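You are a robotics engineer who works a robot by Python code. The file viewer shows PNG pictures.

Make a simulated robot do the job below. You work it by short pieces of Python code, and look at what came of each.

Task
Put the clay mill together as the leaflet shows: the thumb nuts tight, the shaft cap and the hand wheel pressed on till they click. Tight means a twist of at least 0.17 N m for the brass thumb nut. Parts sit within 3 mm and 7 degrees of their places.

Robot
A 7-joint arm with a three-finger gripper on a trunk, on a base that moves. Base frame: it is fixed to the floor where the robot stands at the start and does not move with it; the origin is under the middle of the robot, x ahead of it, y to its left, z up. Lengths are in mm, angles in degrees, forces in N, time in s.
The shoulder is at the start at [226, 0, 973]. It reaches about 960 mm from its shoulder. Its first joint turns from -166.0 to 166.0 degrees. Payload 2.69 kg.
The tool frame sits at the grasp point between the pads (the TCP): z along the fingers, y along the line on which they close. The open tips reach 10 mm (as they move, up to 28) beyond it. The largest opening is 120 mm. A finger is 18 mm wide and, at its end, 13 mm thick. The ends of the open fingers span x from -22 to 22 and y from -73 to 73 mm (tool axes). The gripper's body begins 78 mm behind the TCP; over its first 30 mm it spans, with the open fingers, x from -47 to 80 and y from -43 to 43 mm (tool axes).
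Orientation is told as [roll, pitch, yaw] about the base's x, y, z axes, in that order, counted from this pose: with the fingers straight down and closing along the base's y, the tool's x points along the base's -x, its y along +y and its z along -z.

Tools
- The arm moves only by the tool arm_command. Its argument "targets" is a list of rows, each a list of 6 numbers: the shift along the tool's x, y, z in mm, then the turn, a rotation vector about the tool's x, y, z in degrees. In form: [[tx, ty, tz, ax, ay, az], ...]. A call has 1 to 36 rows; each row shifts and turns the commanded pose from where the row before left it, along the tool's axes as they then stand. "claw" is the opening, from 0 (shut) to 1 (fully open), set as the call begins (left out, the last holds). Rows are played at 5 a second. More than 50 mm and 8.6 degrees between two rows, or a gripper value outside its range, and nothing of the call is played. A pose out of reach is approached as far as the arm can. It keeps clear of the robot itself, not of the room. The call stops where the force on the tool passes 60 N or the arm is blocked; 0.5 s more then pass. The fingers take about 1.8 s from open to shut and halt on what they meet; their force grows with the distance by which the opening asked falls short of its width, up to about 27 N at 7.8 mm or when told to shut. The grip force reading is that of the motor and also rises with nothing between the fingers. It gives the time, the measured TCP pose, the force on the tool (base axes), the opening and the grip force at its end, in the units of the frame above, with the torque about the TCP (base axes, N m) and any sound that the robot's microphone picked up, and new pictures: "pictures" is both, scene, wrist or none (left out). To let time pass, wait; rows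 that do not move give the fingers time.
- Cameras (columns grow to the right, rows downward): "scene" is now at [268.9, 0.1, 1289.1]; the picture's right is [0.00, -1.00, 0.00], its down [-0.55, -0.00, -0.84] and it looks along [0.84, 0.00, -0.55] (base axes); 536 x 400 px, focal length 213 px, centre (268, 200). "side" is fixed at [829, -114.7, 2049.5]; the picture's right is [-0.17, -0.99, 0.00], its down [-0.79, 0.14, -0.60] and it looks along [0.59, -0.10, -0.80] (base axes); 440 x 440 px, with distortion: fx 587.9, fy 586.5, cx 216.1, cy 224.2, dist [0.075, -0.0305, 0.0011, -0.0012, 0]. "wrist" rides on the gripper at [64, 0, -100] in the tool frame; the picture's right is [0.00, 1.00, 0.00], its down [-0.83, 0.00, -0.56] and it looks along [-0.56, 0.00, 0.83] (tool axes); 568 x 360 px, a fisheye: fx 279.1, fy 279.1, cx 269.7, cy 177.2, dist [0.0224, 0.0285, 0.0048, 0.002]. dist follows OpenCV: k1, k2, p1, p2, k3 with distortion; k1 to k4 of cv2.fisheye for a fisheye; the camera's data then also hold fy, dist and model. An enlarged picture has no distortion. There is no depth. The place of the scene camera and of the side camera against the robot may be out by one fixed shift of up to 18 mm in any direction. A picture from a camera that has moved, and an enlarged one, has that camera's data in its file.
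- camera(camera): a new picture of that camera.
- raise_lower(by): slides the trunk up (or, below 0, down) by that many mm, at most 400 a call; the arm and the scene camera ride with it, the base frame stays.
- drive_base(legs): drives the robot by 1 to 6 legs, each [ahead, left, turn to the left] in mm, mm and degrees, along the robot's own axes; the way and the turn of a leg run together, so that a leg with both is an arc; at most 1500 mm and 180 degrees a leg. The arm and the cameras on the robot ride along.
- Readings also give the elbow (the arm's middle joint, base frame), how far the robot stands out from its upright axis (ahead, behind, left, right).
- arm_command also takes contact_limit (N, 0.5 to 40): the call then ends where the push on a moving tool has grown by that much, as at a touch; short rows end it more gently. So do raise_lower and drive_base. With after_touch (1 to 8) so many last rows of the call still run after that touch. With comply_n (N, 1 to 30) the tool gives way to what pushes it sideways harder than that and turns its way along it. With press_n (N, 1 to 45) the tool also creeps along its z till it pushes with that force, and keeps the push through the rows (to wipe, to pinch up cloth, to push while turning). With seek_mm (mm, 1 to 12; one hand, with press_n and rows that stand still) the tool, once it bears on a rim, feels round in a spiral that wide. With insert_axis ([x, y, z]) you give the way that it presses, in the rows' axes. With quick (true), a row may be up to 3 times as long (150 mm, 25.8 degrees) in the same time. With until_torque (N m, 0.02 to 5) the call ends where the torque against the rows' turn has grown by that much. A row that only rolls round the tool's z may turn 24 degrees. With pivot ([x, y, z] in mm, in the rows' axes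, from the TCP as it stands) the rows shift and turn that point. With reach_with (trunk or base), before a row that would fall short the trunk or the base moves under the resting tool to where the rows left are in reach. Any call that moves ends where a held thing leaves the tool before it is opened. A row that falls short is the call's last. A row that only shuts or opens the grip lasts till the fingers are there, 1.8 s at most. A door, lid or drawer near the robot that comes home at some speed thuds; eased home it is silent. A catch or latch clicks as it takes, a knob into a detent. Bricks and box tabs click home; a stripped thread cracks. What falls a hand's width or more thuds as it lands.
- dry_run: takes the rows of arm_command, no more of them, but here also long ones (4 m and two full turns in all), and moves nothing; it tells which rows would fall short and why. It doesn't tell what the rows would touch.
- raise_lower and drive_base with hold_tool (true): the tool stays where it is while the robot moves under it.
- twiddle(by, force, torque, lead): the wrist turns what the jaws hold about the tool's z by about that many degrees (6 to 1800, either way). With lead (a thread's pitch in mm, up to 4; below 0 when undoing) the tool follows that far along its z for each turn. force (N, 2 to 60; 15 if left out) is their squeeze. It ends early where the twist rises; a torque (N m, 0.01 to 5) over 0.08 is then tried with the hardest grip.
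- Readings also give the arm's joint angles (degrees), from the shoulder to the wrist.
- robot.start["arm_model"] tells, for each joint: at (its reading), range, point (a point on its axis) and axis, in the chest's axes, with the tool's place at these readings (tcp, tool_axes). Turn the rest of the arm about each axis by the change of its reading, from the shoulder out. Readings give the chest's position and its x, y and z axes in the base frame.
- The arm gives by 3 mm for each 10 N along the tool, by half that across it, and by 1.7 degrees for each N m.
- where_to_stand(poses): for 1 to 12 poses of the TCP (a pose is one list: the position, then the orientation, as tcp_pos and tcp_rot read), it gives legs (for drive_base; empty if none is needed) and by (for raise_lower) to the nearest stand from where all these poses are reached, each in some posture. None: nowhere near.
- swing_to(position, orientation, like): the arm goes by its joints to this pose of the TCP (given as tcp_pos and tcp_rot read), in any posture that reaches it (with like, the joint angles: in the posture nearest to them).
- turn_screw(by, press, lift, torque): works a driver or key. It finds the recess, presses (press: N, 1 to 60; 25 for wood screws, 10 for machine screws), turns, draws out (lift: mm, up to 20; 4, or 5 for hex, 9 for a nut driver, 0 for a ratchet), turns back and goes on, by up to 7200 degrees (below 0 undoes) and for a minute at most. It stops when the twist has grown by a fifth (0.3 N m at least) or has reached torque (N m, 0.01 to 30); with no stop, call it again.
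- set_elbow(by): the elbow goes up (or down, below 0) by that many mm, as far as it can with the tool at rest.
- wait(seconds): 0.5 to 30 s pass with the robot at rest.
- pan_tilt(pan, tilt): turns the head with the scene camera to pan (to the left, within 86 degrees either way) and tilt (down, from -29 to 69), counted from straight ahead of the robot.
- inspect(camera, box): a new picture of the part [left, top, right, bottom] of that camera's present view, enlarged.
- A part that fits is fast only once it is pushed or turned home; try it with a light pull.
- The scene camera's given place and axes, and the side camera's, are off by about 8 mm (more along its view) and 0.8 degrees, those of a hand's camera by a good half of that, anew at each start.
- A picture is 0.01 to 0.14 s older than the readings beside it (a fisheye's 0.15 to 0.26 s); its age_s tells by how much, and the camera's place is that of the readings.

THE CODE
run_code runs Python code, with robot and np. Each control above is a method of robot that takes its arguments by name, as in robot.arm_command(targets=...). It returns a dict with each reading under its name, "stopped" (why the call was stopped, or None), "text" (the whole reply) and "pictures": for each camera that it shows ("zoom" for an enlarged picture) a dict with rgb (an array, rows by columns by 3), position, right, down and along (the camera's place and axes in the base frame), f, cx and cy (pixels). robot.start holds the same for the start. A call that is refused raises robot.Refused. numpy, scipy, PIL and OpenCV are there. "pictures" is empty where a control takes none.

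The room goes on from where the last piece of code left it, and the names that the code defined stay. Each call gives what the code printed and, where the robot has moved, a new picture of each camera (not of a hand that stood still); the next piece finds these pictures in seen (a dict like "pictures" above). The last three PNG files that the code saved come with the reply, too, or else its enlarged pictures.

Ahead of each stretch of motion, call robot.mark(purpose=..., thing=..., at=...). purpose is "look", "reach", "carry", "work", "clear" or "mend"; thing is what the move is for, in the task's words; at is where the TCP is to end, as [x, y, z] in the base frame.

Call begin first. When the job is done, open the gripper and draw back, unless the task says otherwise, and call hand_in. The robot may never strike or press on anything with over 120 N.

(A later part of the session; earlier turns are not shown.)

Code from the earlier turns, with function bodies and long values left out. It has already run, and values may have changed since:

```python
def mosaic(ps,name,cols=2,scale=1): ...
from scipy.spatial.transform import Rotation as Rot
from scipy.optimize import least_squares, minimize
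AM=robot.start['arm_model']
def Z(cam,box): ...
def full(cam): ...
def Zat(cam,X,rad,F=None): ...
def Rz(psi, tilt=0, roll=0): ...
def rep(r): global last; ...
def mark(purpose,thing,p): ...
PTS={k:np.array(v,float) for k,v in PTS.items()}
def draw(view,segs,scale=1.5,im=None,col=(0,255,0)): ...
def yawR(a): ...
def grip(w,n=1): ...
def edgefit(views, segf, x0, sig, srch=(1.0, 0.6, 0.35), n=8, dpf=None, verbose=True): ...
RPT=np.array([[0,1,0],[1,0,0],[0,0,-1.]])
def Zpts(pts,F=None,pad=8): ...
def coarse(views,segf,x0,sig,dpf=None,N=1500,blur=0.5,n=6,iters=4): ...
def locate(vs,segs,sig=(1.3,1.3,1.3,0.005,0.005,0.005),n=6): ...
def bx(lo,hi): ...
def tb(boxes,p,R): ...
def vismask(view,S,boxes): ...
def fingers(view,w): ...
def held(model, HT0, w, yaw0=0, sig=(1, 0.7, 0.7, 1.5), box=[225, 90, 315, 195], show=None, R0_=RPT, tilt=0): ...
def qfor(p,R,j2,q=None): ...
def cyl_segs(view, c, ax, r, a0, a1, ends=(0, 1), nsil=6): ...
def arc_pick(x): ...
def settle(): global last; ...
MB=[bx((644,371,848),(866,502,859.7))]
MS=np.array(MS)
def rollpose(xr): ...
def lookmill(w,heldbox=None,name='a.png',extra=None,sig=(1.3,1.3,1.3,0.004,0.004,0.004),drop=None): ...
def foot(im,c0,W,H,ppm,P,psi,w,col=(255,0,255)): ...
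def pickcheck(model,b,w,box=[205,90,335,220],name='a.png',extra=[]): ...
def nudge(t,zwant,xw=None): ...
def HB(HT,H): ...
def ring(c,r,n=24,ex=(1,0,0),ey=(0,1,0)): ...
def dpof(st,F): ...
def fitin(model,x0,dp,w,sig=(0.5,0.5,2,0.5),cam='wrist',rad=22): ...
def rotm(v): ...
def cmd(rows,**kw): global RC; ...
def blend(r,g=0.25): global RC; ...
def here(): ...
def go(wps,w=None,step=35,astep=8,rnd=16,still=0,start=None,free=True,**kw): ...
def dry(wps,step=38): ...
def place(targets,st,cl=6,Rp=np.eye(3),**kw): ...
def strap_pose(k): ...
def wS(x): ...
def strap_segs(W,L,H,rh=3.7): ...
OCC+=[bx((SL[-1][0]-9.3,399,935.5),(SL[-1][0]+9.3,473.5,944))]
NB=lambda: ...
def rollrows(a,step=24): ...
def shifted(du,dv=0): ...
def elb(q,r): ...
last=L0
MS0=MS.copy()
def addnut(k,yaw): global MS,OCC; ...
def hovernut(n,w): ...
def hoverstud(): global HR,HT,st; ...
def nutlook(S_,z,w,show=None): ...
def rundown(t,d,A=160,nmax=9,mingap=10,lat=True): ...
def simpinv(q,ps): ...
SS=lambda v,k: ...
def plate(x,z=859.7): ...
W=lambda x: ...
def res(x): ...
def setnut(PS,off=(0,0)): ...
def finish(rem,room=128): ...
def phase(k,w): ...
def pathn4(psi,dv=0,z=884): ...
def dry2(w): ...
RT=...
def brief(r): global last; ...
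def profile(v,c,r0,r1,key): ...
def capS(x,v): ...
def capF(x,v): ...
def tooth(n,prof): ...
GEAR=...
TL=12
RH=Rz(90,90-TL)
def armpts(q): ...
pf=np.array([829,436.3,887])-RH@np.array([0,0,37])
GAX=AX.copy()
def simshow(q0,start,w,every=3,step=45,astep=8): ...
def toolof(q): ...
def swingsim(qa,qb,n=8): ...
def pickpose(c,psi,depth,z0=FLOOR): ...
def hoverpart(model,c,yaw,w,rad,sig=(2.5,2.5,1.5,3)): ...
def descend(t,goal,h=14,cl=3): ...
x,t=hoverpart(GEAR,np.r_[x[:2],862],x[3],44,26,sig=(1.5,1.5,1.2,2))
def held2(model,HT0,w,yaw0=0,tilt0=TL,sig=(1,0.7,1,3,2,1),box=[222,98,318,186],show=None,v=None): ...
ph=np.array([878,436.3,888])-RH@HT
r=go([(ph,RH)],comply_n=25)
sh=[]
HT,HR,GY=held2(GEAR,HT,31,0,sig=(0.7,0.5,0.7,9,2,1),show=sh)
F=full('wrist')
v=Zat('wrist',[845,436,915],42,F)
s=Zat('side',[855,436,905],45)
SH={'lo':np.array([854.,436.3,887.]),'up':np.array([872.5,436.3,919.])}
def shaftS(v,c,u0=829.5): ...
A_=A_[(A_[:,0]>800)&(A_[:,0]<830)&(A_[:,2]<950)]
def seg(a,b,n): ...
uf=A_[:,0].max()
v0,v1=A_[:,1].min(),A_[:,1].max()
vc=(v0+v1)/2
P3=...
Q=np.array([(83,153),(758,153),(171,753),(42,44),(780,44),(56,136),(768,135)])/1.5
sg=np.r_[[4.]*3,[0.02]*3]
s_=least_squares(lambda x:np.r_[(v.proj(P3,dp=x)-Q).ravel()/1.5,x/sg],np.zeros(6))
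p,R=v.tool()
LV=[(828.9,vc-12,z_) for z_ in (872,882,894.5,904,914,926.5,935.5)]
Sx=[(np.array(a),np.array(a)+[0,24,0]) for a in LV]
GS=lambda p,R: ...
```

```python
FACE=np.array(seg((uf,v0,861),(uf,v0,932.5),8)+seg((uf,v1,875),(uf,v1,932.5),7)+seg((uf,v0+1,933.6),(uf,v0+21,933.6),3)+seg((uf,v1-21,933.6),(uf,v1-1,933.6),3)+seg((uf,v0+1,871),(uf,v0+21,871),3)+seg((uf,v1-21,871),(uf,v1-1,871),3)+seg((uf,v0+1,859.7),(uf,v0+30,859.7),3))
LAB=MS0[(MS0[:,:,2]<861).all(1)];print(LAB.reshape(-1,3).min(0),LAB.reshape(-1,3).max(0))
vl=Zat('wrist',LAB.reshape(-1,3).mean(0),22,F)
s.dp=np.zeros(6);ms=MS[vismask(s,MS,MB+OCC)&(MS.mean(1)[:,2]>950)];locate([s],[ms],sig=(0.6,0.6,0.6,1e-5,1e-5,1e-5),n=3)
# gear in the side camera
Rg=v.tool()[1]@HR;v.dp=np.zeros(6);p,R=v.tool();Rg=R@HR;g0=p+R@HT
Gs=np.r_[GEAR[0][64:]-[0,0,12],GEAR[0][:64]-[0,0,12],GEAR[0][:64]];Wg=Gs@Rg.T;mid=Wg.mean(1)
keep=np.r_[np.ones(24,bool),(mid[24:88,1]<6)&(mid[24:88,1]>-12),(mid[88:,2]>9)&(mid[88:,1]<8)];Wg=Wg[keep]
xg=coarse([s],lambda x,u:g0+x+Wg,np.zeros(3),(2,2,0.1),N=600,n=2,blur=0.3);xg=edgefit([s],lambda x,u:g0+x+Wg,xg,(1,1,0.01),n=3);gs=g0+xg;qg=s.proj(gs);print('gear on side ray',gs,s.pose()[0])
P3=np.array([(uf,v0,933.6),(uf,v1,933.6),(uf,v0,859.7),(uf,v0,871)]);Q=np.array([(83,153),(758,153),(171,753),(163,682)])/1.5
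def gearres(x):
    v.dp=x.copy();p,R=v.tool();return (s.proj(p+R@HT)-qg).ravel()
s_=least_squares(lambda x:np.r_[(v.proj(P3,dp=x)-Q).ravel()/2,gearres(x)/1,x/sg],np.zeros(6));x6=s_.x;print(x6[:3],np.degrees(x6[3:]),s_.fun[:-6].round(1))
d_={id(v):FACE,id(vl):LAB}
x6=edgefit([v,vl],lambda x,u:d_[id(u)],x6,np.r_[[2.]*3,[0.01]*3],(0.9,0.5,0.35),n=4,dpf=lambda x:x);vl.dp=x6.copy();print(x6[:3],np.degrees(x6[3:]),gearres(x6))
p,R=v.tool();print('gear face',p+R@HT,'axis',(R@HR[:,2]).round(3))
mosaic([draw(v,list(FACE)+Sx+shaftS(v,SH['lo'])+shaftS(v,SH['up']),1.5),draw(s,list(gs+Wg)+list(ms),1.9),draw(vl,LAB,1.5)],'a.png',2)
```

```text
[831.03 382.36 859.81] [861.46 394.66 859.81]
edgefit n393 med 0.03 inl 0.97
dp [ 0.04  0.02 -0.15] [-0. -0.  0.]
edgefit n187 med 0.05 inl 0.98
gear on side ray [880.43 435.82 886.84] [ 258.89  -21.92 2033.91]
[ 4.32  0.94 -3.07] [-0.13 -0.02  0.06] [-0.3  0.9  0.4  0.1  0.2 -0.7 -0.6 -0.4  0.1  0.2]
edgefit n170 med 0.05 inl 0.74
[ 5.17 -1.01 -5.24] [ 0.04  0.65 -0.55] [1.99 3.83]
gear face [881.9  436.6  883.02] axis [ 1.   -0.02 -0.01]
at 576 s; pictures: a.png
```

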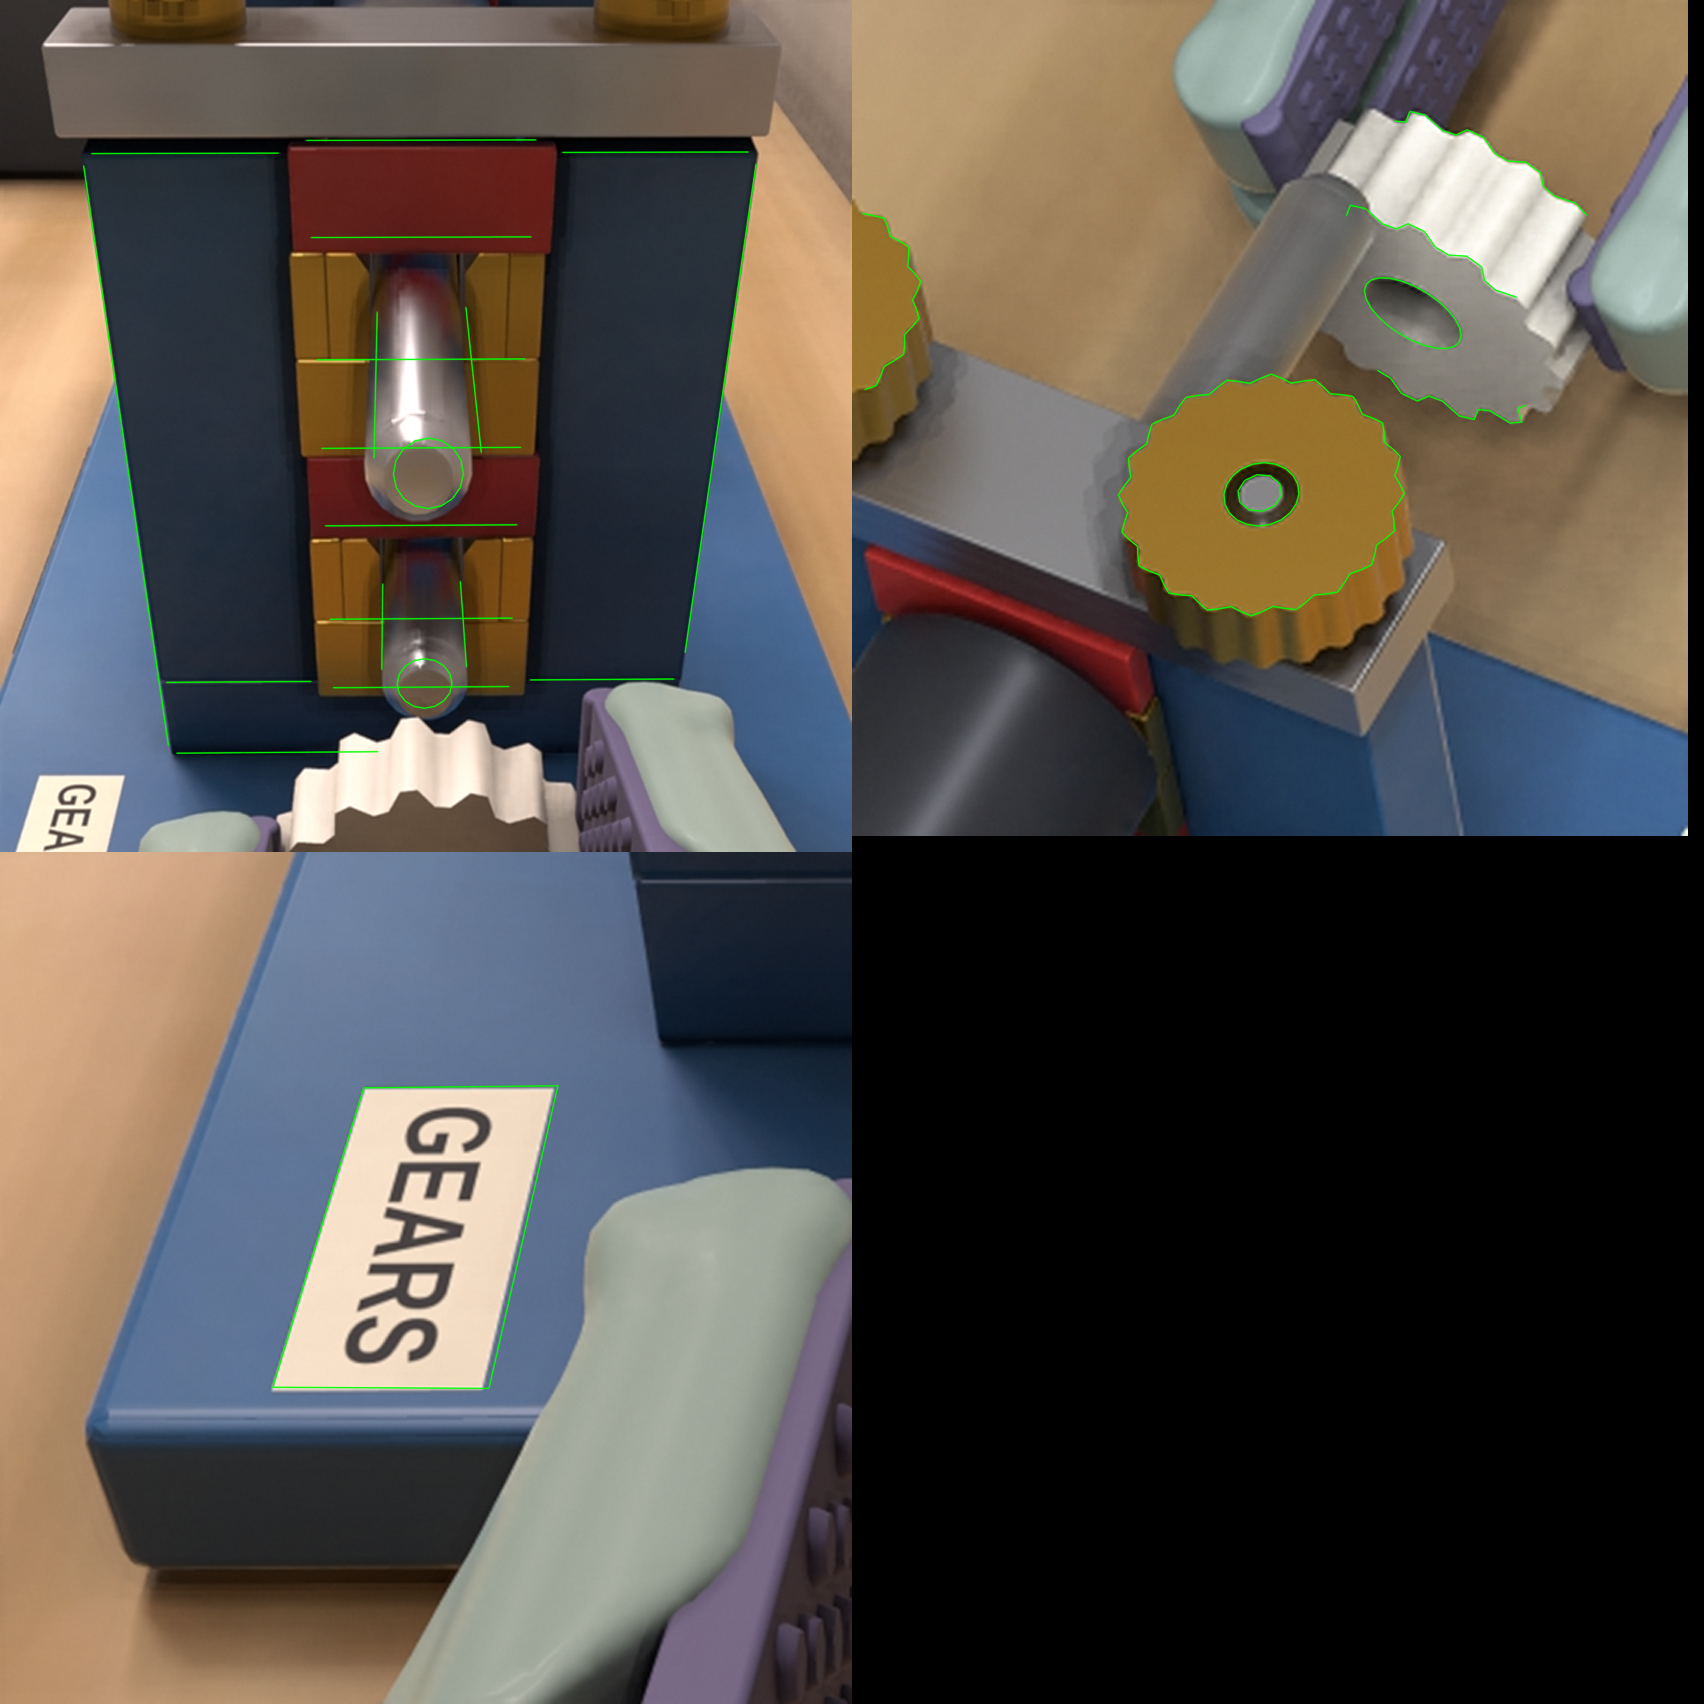

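```python
xa=s_.x.copy()
v.dp=xa.copy();o=v.pose()[0]
for y in (695,622,539,457,361,253,146):
    zz=least_squares(lambda z:v.proj(np.array([828.9,vc-9,z[0]]))[0,1]-y/1.5,[900.]).x[0];print(round(zz,1),end=' ')
print()
def shaftE(u,c,u0,r0=3.0,part=slice(None)): return np.array(cyl_segs(u,np.array(c,float),(1,0,0),5,u0-c[0],-3.5,ends=(),nsil=4)+list(ring(c,r0,12,(0,1,0),(0,0,1)))[part])
Gl=Gs[keep]
def allS(x,u):
    up=(x[8],x[6],x[7]);lo=(x[10],x[9],x[7]-32)
    if u is v: return np.r_[FACE,shaftE(u,up,840,x[11]),shaftE(u,lo,836,x[11])]
    if u is vl: return LAB
    keepdp=v.dp;v.dp=x[:6].copy();p,R=v.tool();v.dp=keepdp
    G_=p+R@HT+Gl@(R@HR).T
    return np.r_[G_,G_,shaftE(u,up,853,x[11],slice(0,0))]
class V_:pass
x0=np.r_[xa,436.3,918,872.5,436.3,853.5,3.0];sg_=np.r_[[1.]*3,[0.003]*3,0.7,1,1.5,0.7,1.5,0.3]
def fit_multi(views,segf,x0,sig,dpfs,srch=(0.9,0.5,0.35),n=3):
    # like edgefit, with a pose correction for some views only
    old={id(u):u.proj for u in views};cur={}
    def segf2(x,u):
        if dpfs[id(u)]: u.dp=x[:6].copy()
        return segf(x,u)
    x=x0
    class P:
        def __init__(s,u): s.u=u;s.rgb=u.rgb;s.f=u.f
        def pose(s): return s.u.pose()
        def proj(s,X,dp=None): return s.u.proj(X,dp=dp[:6] if dpfs[id(s.u)] else None)
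    W_=[P(u) for u in views]
    return edgefit(W_,lambda x,w:segf2(x,w.u),x0,sig,srch,n=n,dpf=lambda x:x)
xj=fit_multi([v,vl,s],allS,x0,sg_,{id(v):1,id(vl):1,id(s):0});print(xj[:3],np.degrees(xj[3:6]),xj[6:])
v.dp=xj[:6].copy();vl.dp=xj[:6].copy();p,R=v.tool();print('gear face',p+R@HT,'axis',(R@HR[:,2]).round(3))
v2=Zat('wrist',[856,436,895],24,F);v2.dp=v.dp.copy()
mosaic([draw(v,allS(xj,v),1.5),draw(s,list(allS(xj,s))+list(ring((xj[8],xj[6],xj[7]),xj[11],12,(0,1,0),(0,0,1))),1.9),draw(v2,allS(xj,v),1.5),draw(vl,LAB,1.5)],'a.png',2)
```

```text
870.7 881.5 892.8 903.1 914.0 925.2 935.2 
edgefit n623 med 0.04 inl 0.93
[ 4.16  0.37 -2.79] [-0.02 -0.16 -0.15] [435.76 919.03 873.31 436.53 856.1    3.36]
gear face [882.13 437.04 883.76] axis [ 1.   -0.01  0.  ]
at 576 s; pictures: a.png
```

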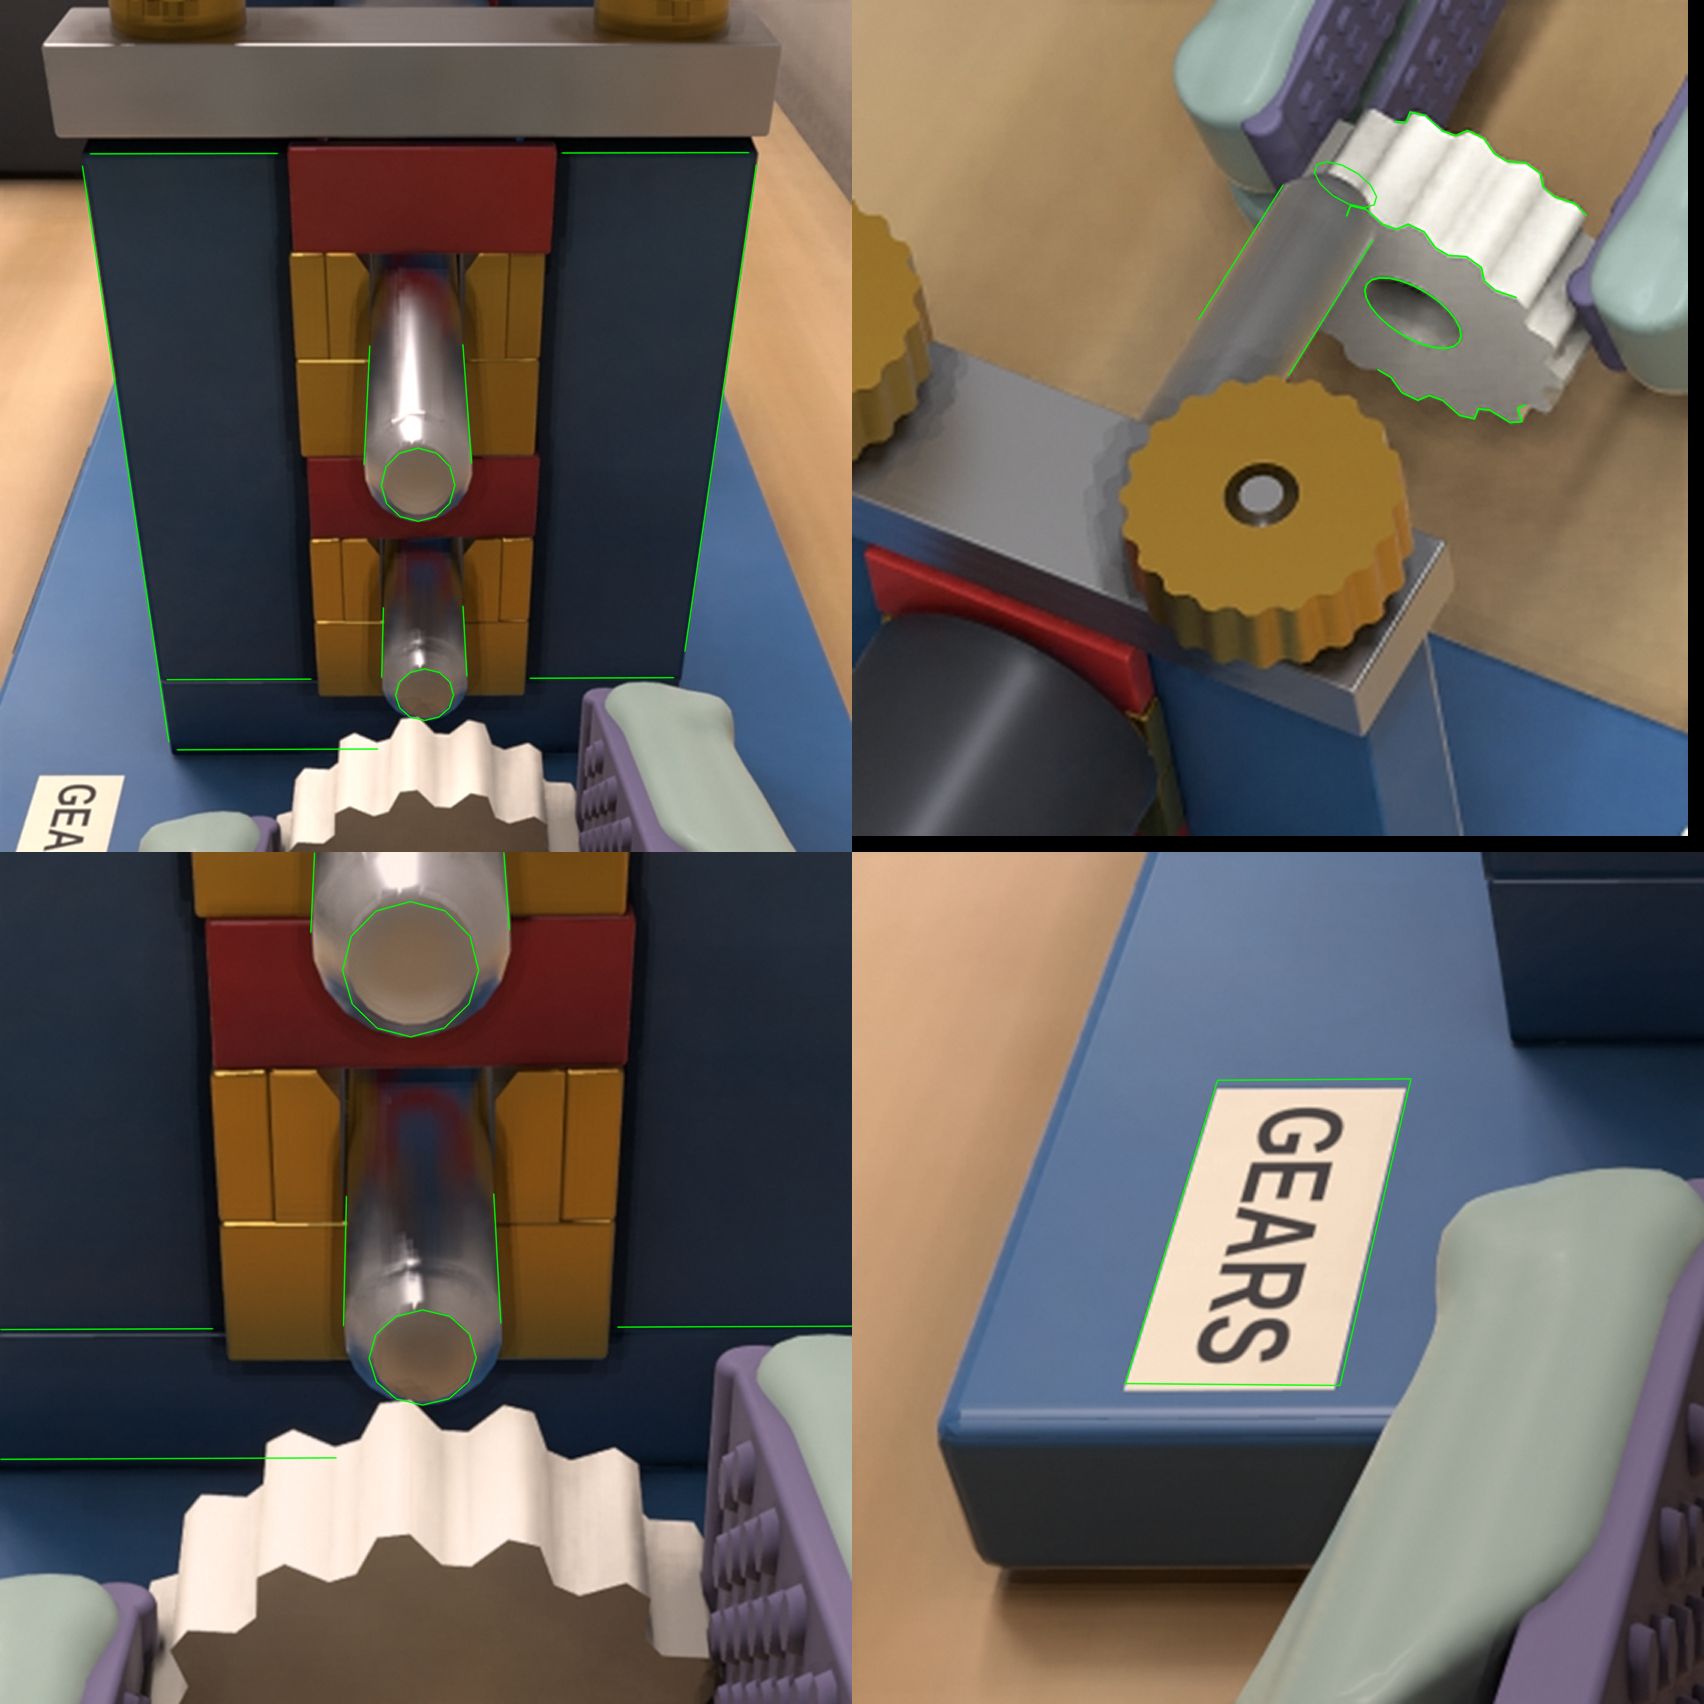

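```python
xr=(xa+xj[:6])/2;v.dp=xr.copy();vl.dp=xr.copy();p,R=v.tool();print('gear face',p+R@HT)
def onu(view,px,u0):
    o=view.pose()[0];return least_squares(lambda x:view.proj(np.array([u0,x[0],x[1]]))[0]-np.array(px)/1.5,[436.,900.]).x
lines=[((85,165),(170,745),uf),((757,165),(690,640),uf),((165,682),(310,682),uf),((535,681),(675,680),uf),((176,753),(370,753),uf),
 ((50,44),(775,44),828.5),((62,136),(762,135),828.5),((43,50),(55,130),828.5),((780,50),(769,130),828.5),
 ((293,146),(553,146),828.9),((293,253),(360,253),828.9),((475,253),(545,253),828.9),((288,150),(292,248),828.9),((556,150),(551,248),828.9),
 ((291,258),(301,452),828.9),((545,258),(535,452),828.9),((311,543),(318,690),828.9),((533,543),(525,690),828.9)]
REF=[]
for a,b,u0 in lines:
    A,B_=np.r_[u0,onu(v,a,u0)],np.r_[u0,onu(v,b,u0)];d=(B_-A)/np.linalg.norm(B_-A);nr=np.cross(d,[1,0,0]);n_=max(2,int(np.linalg.norm(B_-A)/8))
    f=lambda x,u:np.array(seg(A+nr*x[0],B_+nr*x[1],n_));x_=edgefit([v],f,np.zeros(2),(0.5,0.5),(0.5,0.3),n=4,verbose=False);REF+=list(f(x_,v))
f=lambda x,u:LAB+[x[0],x[1],0];x_=edgefit([vl],f,np.zeros(2),(0.5,0.5),(0.8,0.4),n=4);LAB2=f(x_,vl);print(x_)
REF=np.array(REF);FOCC=[];DP0=xr.copy()
def lookface(w,heldbox=[],name='a.png',extra=None):
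    global DP0
    F=full('wrist');a=Zpts(REF[F.proj(REF.mean(1))[:,1]>8],F,pad=10);b=Zat('wrist',LAB2.reshape(-1,3).mean(0),22,F)
    for u in (a,b): u.dp=DP0.copy()
    p,R=a.tool();occ=FOCC+fingers(a,w)+tb(heldbox,p,R);d_={id(a):REF[vismask(a,REF,occ)],id(b):LAB2[vismask(b,LAB2,occ)]};vs=[u for u in (a,b) if len(d_[id(u)])>1]
    f=lambda x,u:d_[id(u)];sg=np.r_[[1.3]*3,[0.004]*3]
    x=coarse(vs,f,DP0,sg,dpf=lambda x:x,N=800,n=3);x=edgefit(vs,f,x,sg,(0.8,0.5,0.3),n=4,dpf=lambda x:x)
    for u in (a,b): u.dp=x.copy()
    print('dp',x[:3],np.degrees(x[3:]));mosaic([draw(u,list(d_[id(u)])+(list(extra) if extra is not None else []),1.3) for u in (a,b)],name,2);return a.tool(),x
SH={'lo':np.array([854.7,436.5,886.5]),'up':np.array([872.4,435.8,919.0])}
GB=lambda:[(HT+HR@[0,0,6],HR@yawR(a),np.array([16,7,6.])) for a in (0,45,90,135)]
st,_=lookface(31,GB());print('gear face',st[0]+st[1]@HT)
def toward(P,st,n=1):
    D=st[1].T@(np.array(P)-(st[0]+st[1]@HT));return [[*(D/n),0,0,0]]*n
r=cmd(toward(SH['lo']+[4,0,0],st,2),comply_n=10,contact_limit=4);brief(r);settle()
st,_=lookface(31,GB());print('gear face',st[0]+st[1]@HT,'axis',(st[1]@HR[:,2]).round(3))
```

```text
gear face [882.1  437.02 883.77]
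edgefit n56 med 0.14 inl 0.98
[ 0.59 -0.25]
edgefit n280 med 0.03 inl 0.97
dp [ 4.35  0.18 -2.85] [-0.1  -0.11 -0.21]
gear face [882.25 436.86 883.81]
  t578 q [59.7, 97.5, -115.5, 73.2, 7.4, 76.9, -109.6] leaf 154 F [ 0.  -0.6  0.4] T [-0.01  0.01 -0.01] w 29.5 19.7 []
edgefit n228 med 0.02 inl 0.96
dp [ 2.96 -0.41 -1.73] [-0.12 -0.25 -0.17]
gear face [858.36 436.85 886.25] axis [ 1.   -0.01  0.01]
at 578 s; pictures: scene, wrist, side, a.png
```

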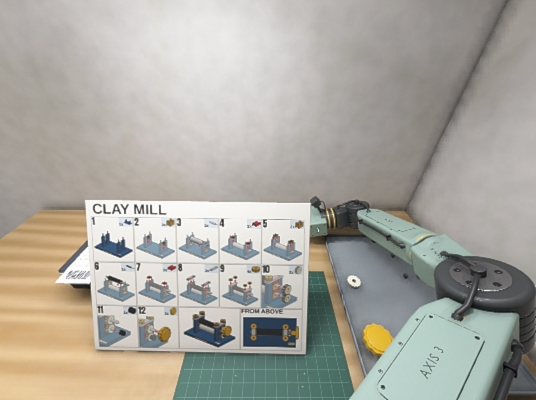

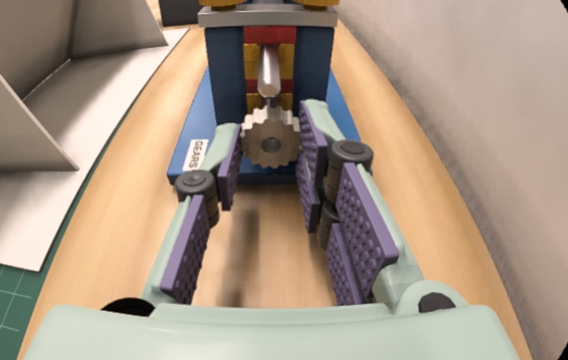

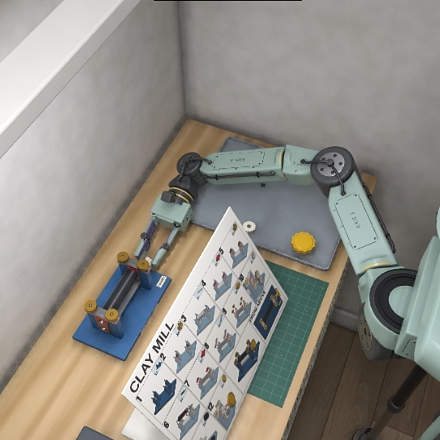

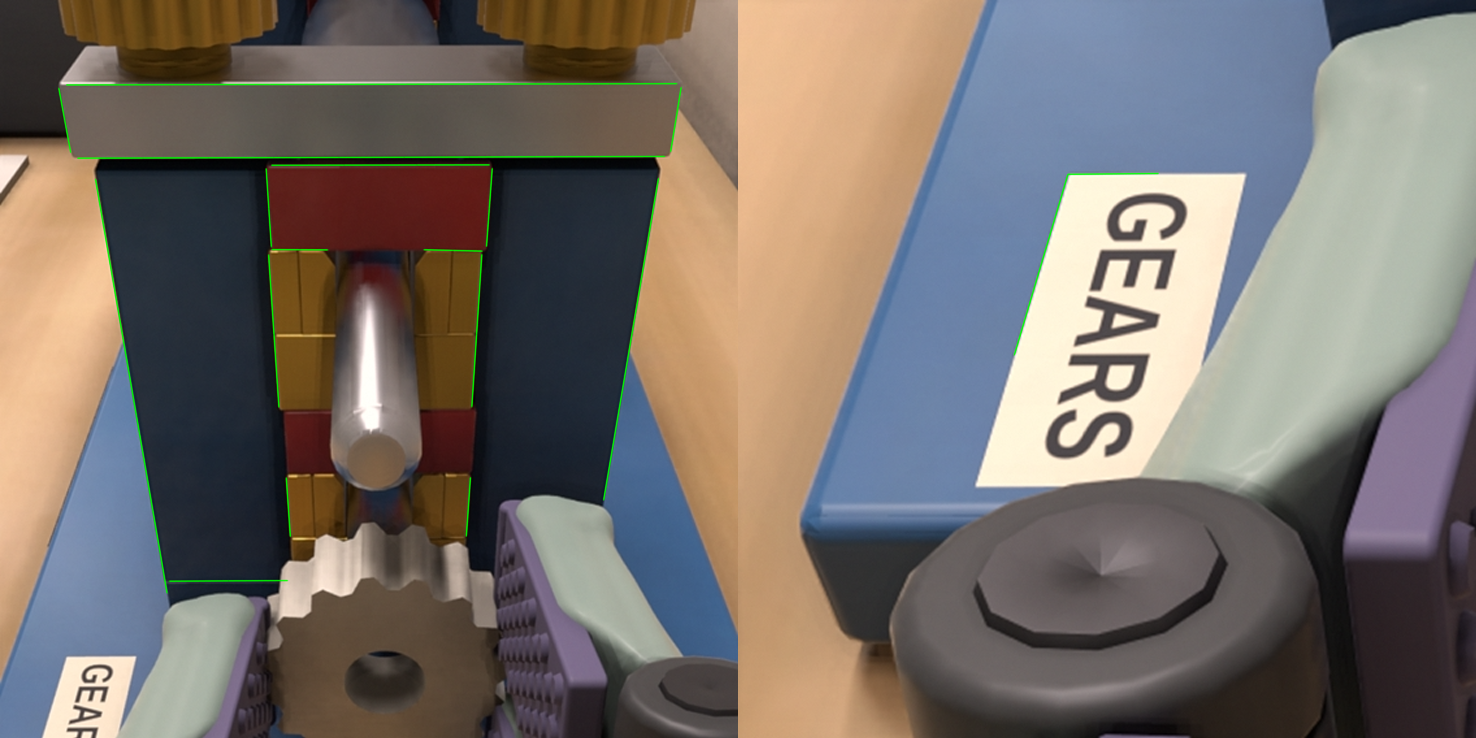

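```python
mark('carry','gear',np.array([829,436.5,886.5])-RH@HT)
r=cmd(toward([827.5,436.4,886.6],st,10),comply_n=2,contact_limit=5);brief(r);settle();print(last['mean force'])
sh=[];HT2,HR2,GY=held2(GEAR,HT,31,GY,sig=(0.7,0.5,0.7,2,2,1),show=sh)
st,_=lookface(31,GB());print('gear face',st[0]+st[1]@HT2,'axis',(st[1]@HR2[:,2]).round(3));mosaic(sh+[Zat('side',[840,436,900],45).rgb],'b.png',2)
```

```text
t581 q [59.4, 97.6, -114.4, 77.2, 7.1, 72.6, -109.0] leaf 153 F [2.2 0.7 0.1] T [-0.   -0.01  0.05] w 29.5 19.3 []
[2.37, -1.88, 0.16]
edgefit n190 med 0.03 inl 0.95
held [ 1.88  0.88 36.3 ] yaw 7.6 tilt 12.2 -0.1
edgefit n177 med 0.03 inl 0.95
dp [ 2.77 -0.35 -3.64] [-0.07 -0.15 -0.1 ]
gear face [829.43 435.85 886.61] axis [ 1.   -0.01  0.01]
at 581 s; pictures: scene, wrist, side, a.png, b.png
```

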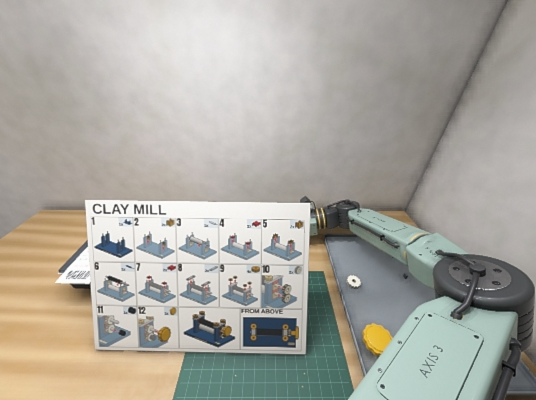

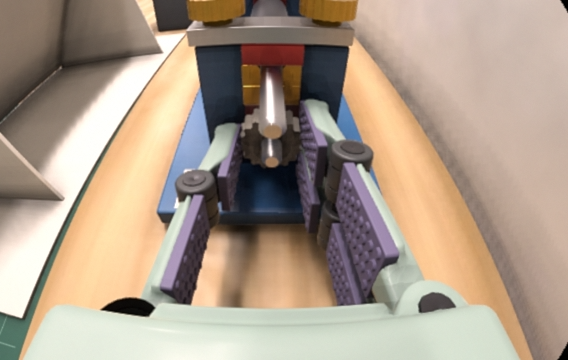

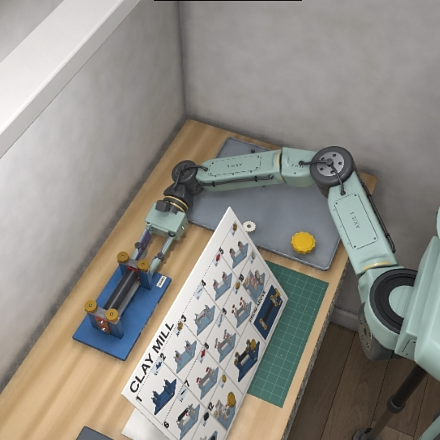

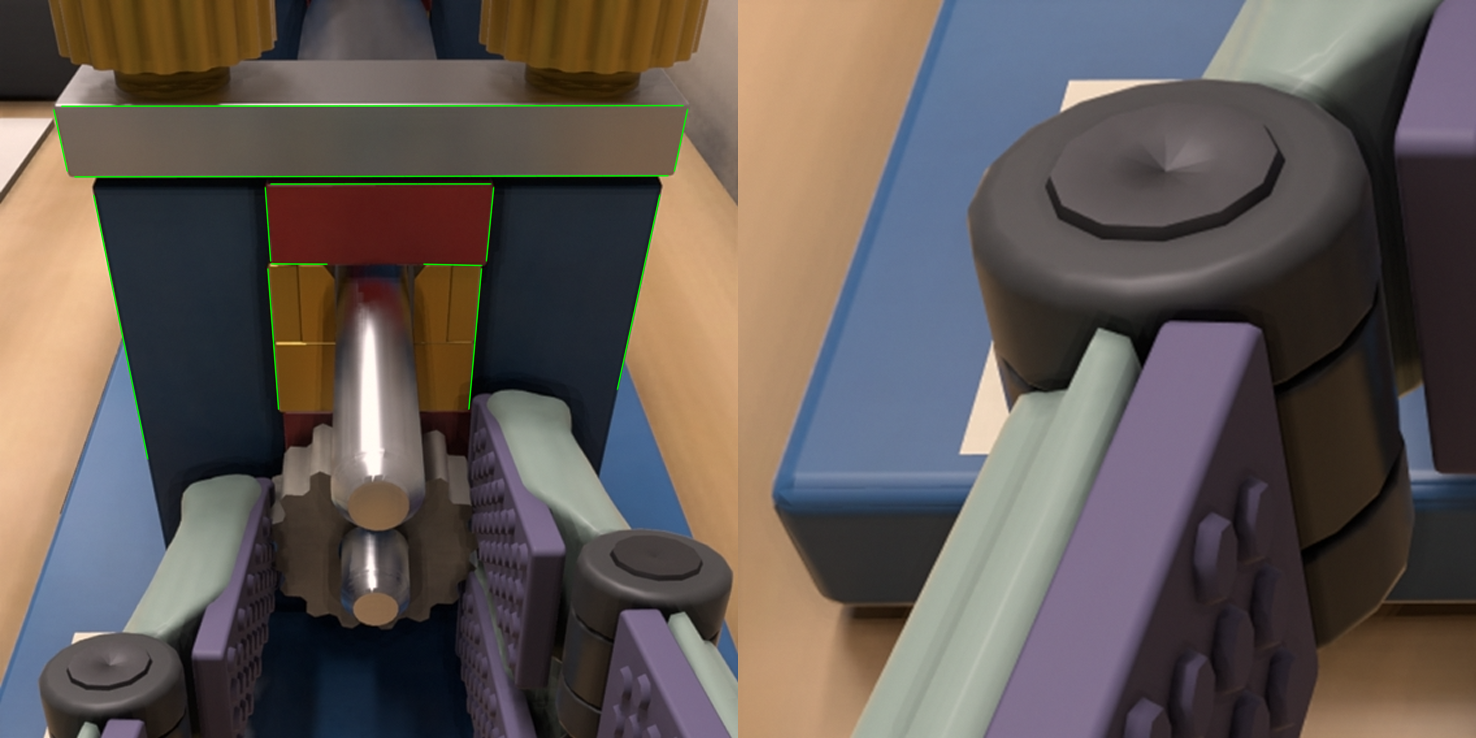

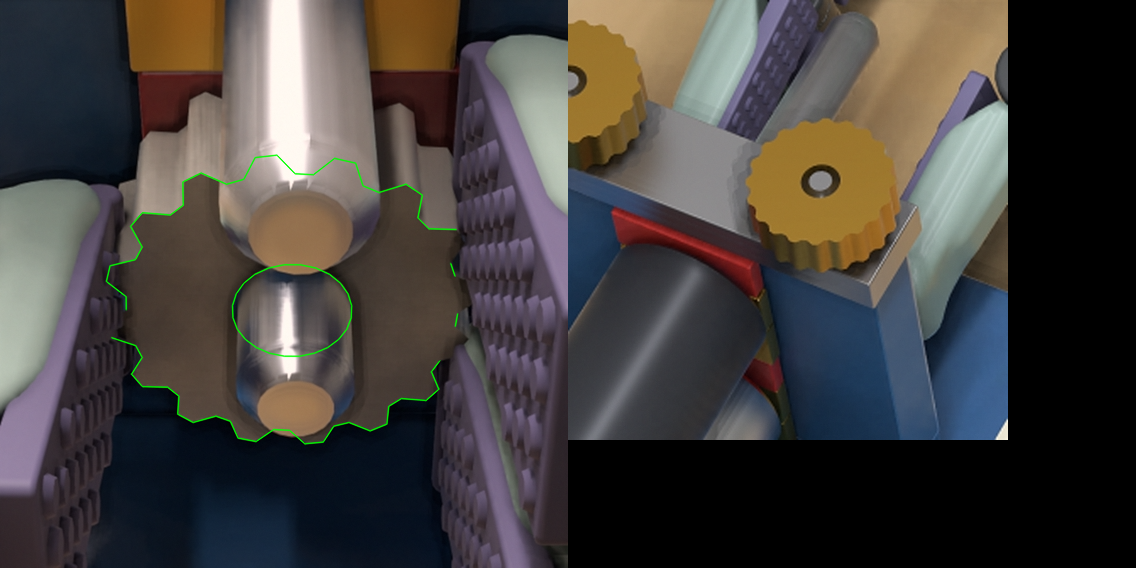

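```python
mark('clear','gear',np.array([885,436.5,890])-RH@HT)
r=cmd([[0]*6]+[[*(-18*GAX),0,0,0]]*3,claw=42/120,comply_n=10);brief(r);settle()
FOCC=[bx((829,420,870),(841.3,453,903))]
st,dpx=lookface(42)
RS=np.array([[0,0,1.],[1,0,0],[0,1,0]])   # part frame on a shaft: x=+v, y=up, z=+u
def onshaft(model,c,yaw0,dpx,rad=24,sig=(1,0.5,0.5,4),occ=[],w=42):
    u=Zat('wrist',np.array(c)+[model[0][:,:,2].max(),0,0],rad);u.dp=dpx.copy();W=lambda x:np.array(c)+x[:3]+model[0]@(RS@yawR(yaw0+x[3])).T
    m=vismask(u,W(np.zeros(4)),occ+fingers(u,w));f=lambda x,u:W(x)[m]
    x=coarse([u],f,np.zeros(4),sig,N=600,n=2,blur=0.3);x=edgefit([u],f,x,sig,(0.6,0.4,0.25),n=3);print('on shaft',np.array(c)+x[:3],'yaw %.1f'%(yaw0+x[3]));mosaic([draw(u,f(x,u),1.3)],'b.png',1);return np.array(c)+x[:3],yaw0+x[3]
SHO=[bx((829,431,914),(872.5,440.7,924)),bx((829,431.5,881.5),(854.7,441.5,891.5))]
gl,YL=onshaft(GEAR,[829.3,436.3,886.5],7.6,dpx,occ=SHO)
RNG=np.array(AM['range'],float);CEN=RNG.mean(1)
def eqj2(p,R,q0_,wt):
    best=None;q=np.array(q0_,float)
    for j2 in np.arange(124,50,-2.):
        q=qfor(p,R,j2,q)
        if abs(q[1]-j2)>0.5: continue
        c=(wt*(q-CEN)**2).sum()
        if best is None or c<best[0]: best=(c,j2,armpts(q)[3][2].round())
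    return best[1:]
for nm,wt in (('equal',np.ones(7)),('range',1/np.ptp(RNG,axis=1)**2)):
    print(nm,[eqj2(np.array(p_),R_,q_,wt) for p_,R_,q_ in [((1160,227,907),Rz(90,-12),[97,101,-81,116,-87,97,-70]),((1167,138,903),Rz(205),[113,99,-79,120,-76,95,33]),((820,460,982),Rz(180),[39,110,-87,78,-70,97,42]),((820,460,982),Rz(140),[39,110,-87,78,-70,97,2]),((1020,418,925),Rz(90,50),[61,115,-125,67,-2,84,-109]),((920,436,895),RH,[55,115,-140,67,30,84,-120])]])
```

```text
t583 q [60.9, 96.0, -113.9, 70.3, 5.1, 80.2, -108.5] leaf 156 F [-0.9 -0.4  0.2] T [0.02 0.01 0.  ] w 41.8 0.0 []
edgefit n236 med 0.03 inl 0.94
dp [ 3.86  0.45 -3.14] [-0.14 -0.06 -0.13]
edgefit n181 med 0.02 inl 0.98
on shaft [829.31 435.89 886.51] yaw 8.5
equal [(np.float64(106.0), np.float64(1141.0)), (np.float64(106.0), np.float64(1142.0)), (np.float64(110.0), np.float64(1163.0)), (np.float64(108.0), np.float64(1153.0)), (np.float64(74.0), np.float64(958.0)), (np.float64(116.0), np.float64(1163.0))]
range [(np.float64(94.0), np.float64(1071.0)), (np.float64(90.0), np.float64(1048.0)), (np.float64(100.0), np.float64(1110.0)), (np.float64(98.0), np.float64(1099.0)), (np.float64(74.0), np.float64(958.0)), (np.float64(116.0), np.float64(1163.0))]
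at 583 s; pictures: scene, wrist, side, a.png, b.png
```

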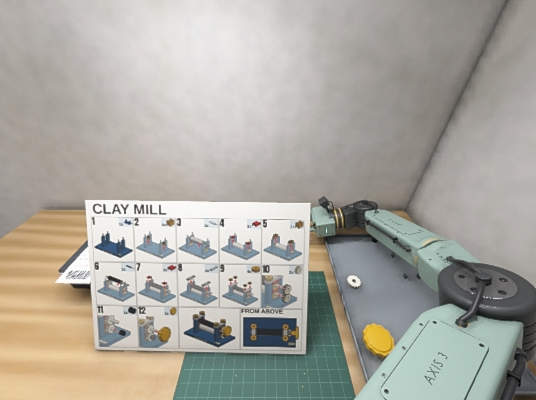

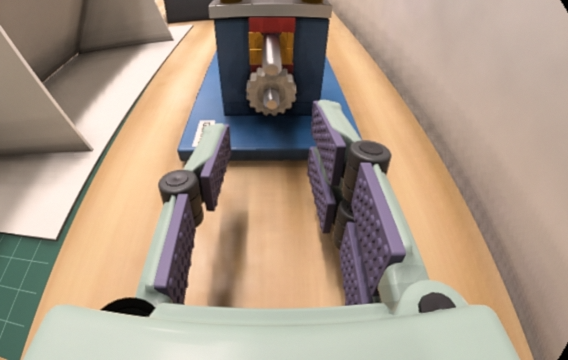

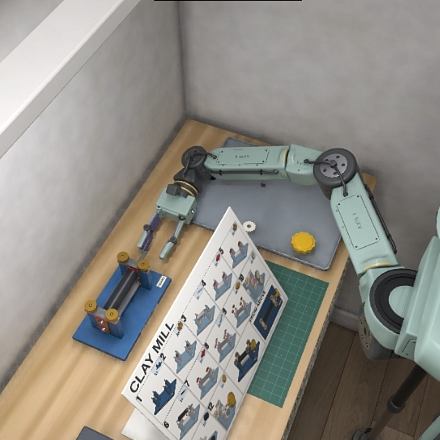

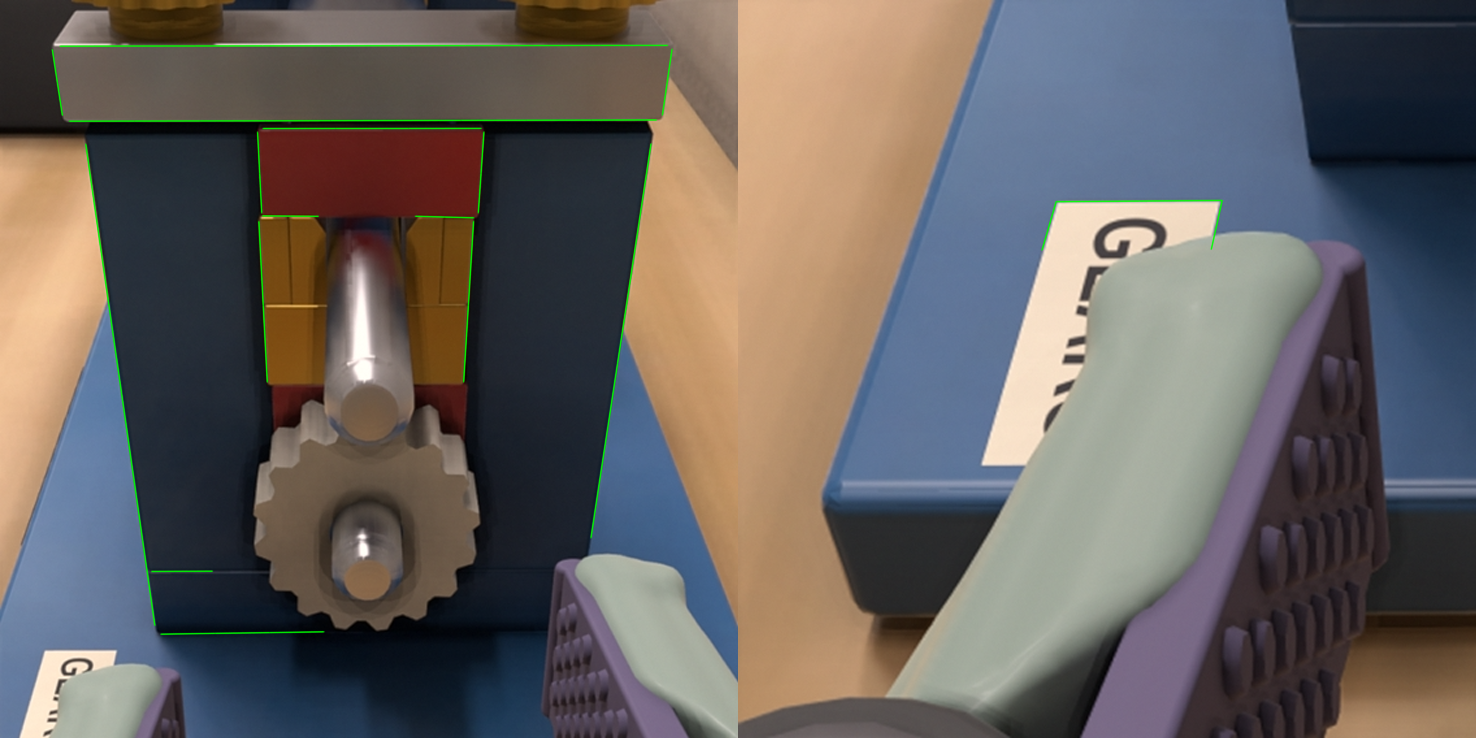

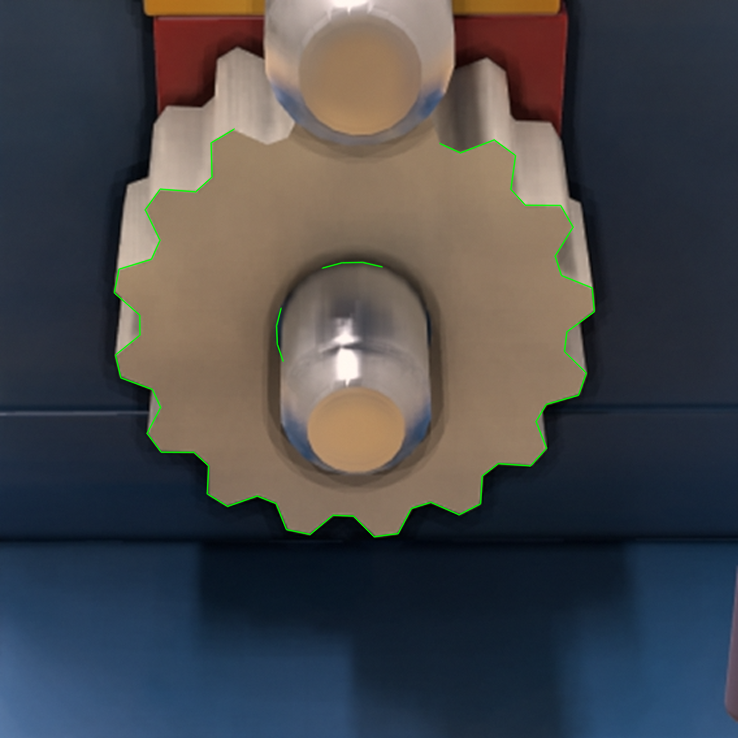

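```python
pg,Rg=pickpose(PTS['g1'],104.9,37)
mark('reach','gear',pg)
r=go([([1010,405,925],Rz(95,48))],comply_n=25,w=44,free=False)
w1=[(pg+[0,6,32],Rg),(pg+[0,0,16],Rg)]
if dry(w1):
    r=go(w1,rnd=12);settle();x,t=hoverpart(GEAR,PTS['g1'],10.7,44,23)
```

```text
t584 cam [1010.23  404.81  925.45] [93.33  4.13 47.54] tcp-cam [-1.33 -0.04  1.95] F [-0.36  0.   -0.4 ] T [ 0.   -0.02  0.01] w 44.3 g 0.1
    q [68.1, 115.3, -116.9, 77.5, -8.2, 75.1, -101.1] elbow [1143.   40. 1177.] leaf 206 trunk -3.0 stop: None ["joints allow a turn about the tool's z of: [280.0, -100.0]"]
    aim error [ 0.02 -0.42  0.88] cmd [93.35  3.71 47.89]
every row is in reach
t588 cam [1065.23  265.12  900.58] [104.63  -3.3  -11.82] tcp-cam [-0.98 -0.11  1.32] F [-0.19  0.47 -0.8 ] T [-0.03  0.01 -0.01] w 44.3 g 0.1
    q [84.2, 108.3, -86.3, 116.7, -80.1, 94.1, -42.1] elbow [1182.  -41. 1156.] leaf 49 trunk -3.0 stop: None ["joints allow a turn about the tool's z of: [80.0, -130.0]"]
    aim error [-1.28 -0.22 -1.8 ] cmd [104.63  -3.12 -11.67]
edgefit n264 med 0.02 inl 1.00
[1072.46  263.6   850.62   10.99]
in tool [ 2.26  0.81 50.72] down [0.21 0.   0.98]
at 588 s; pictures: scene, wrist, side, a.png
```

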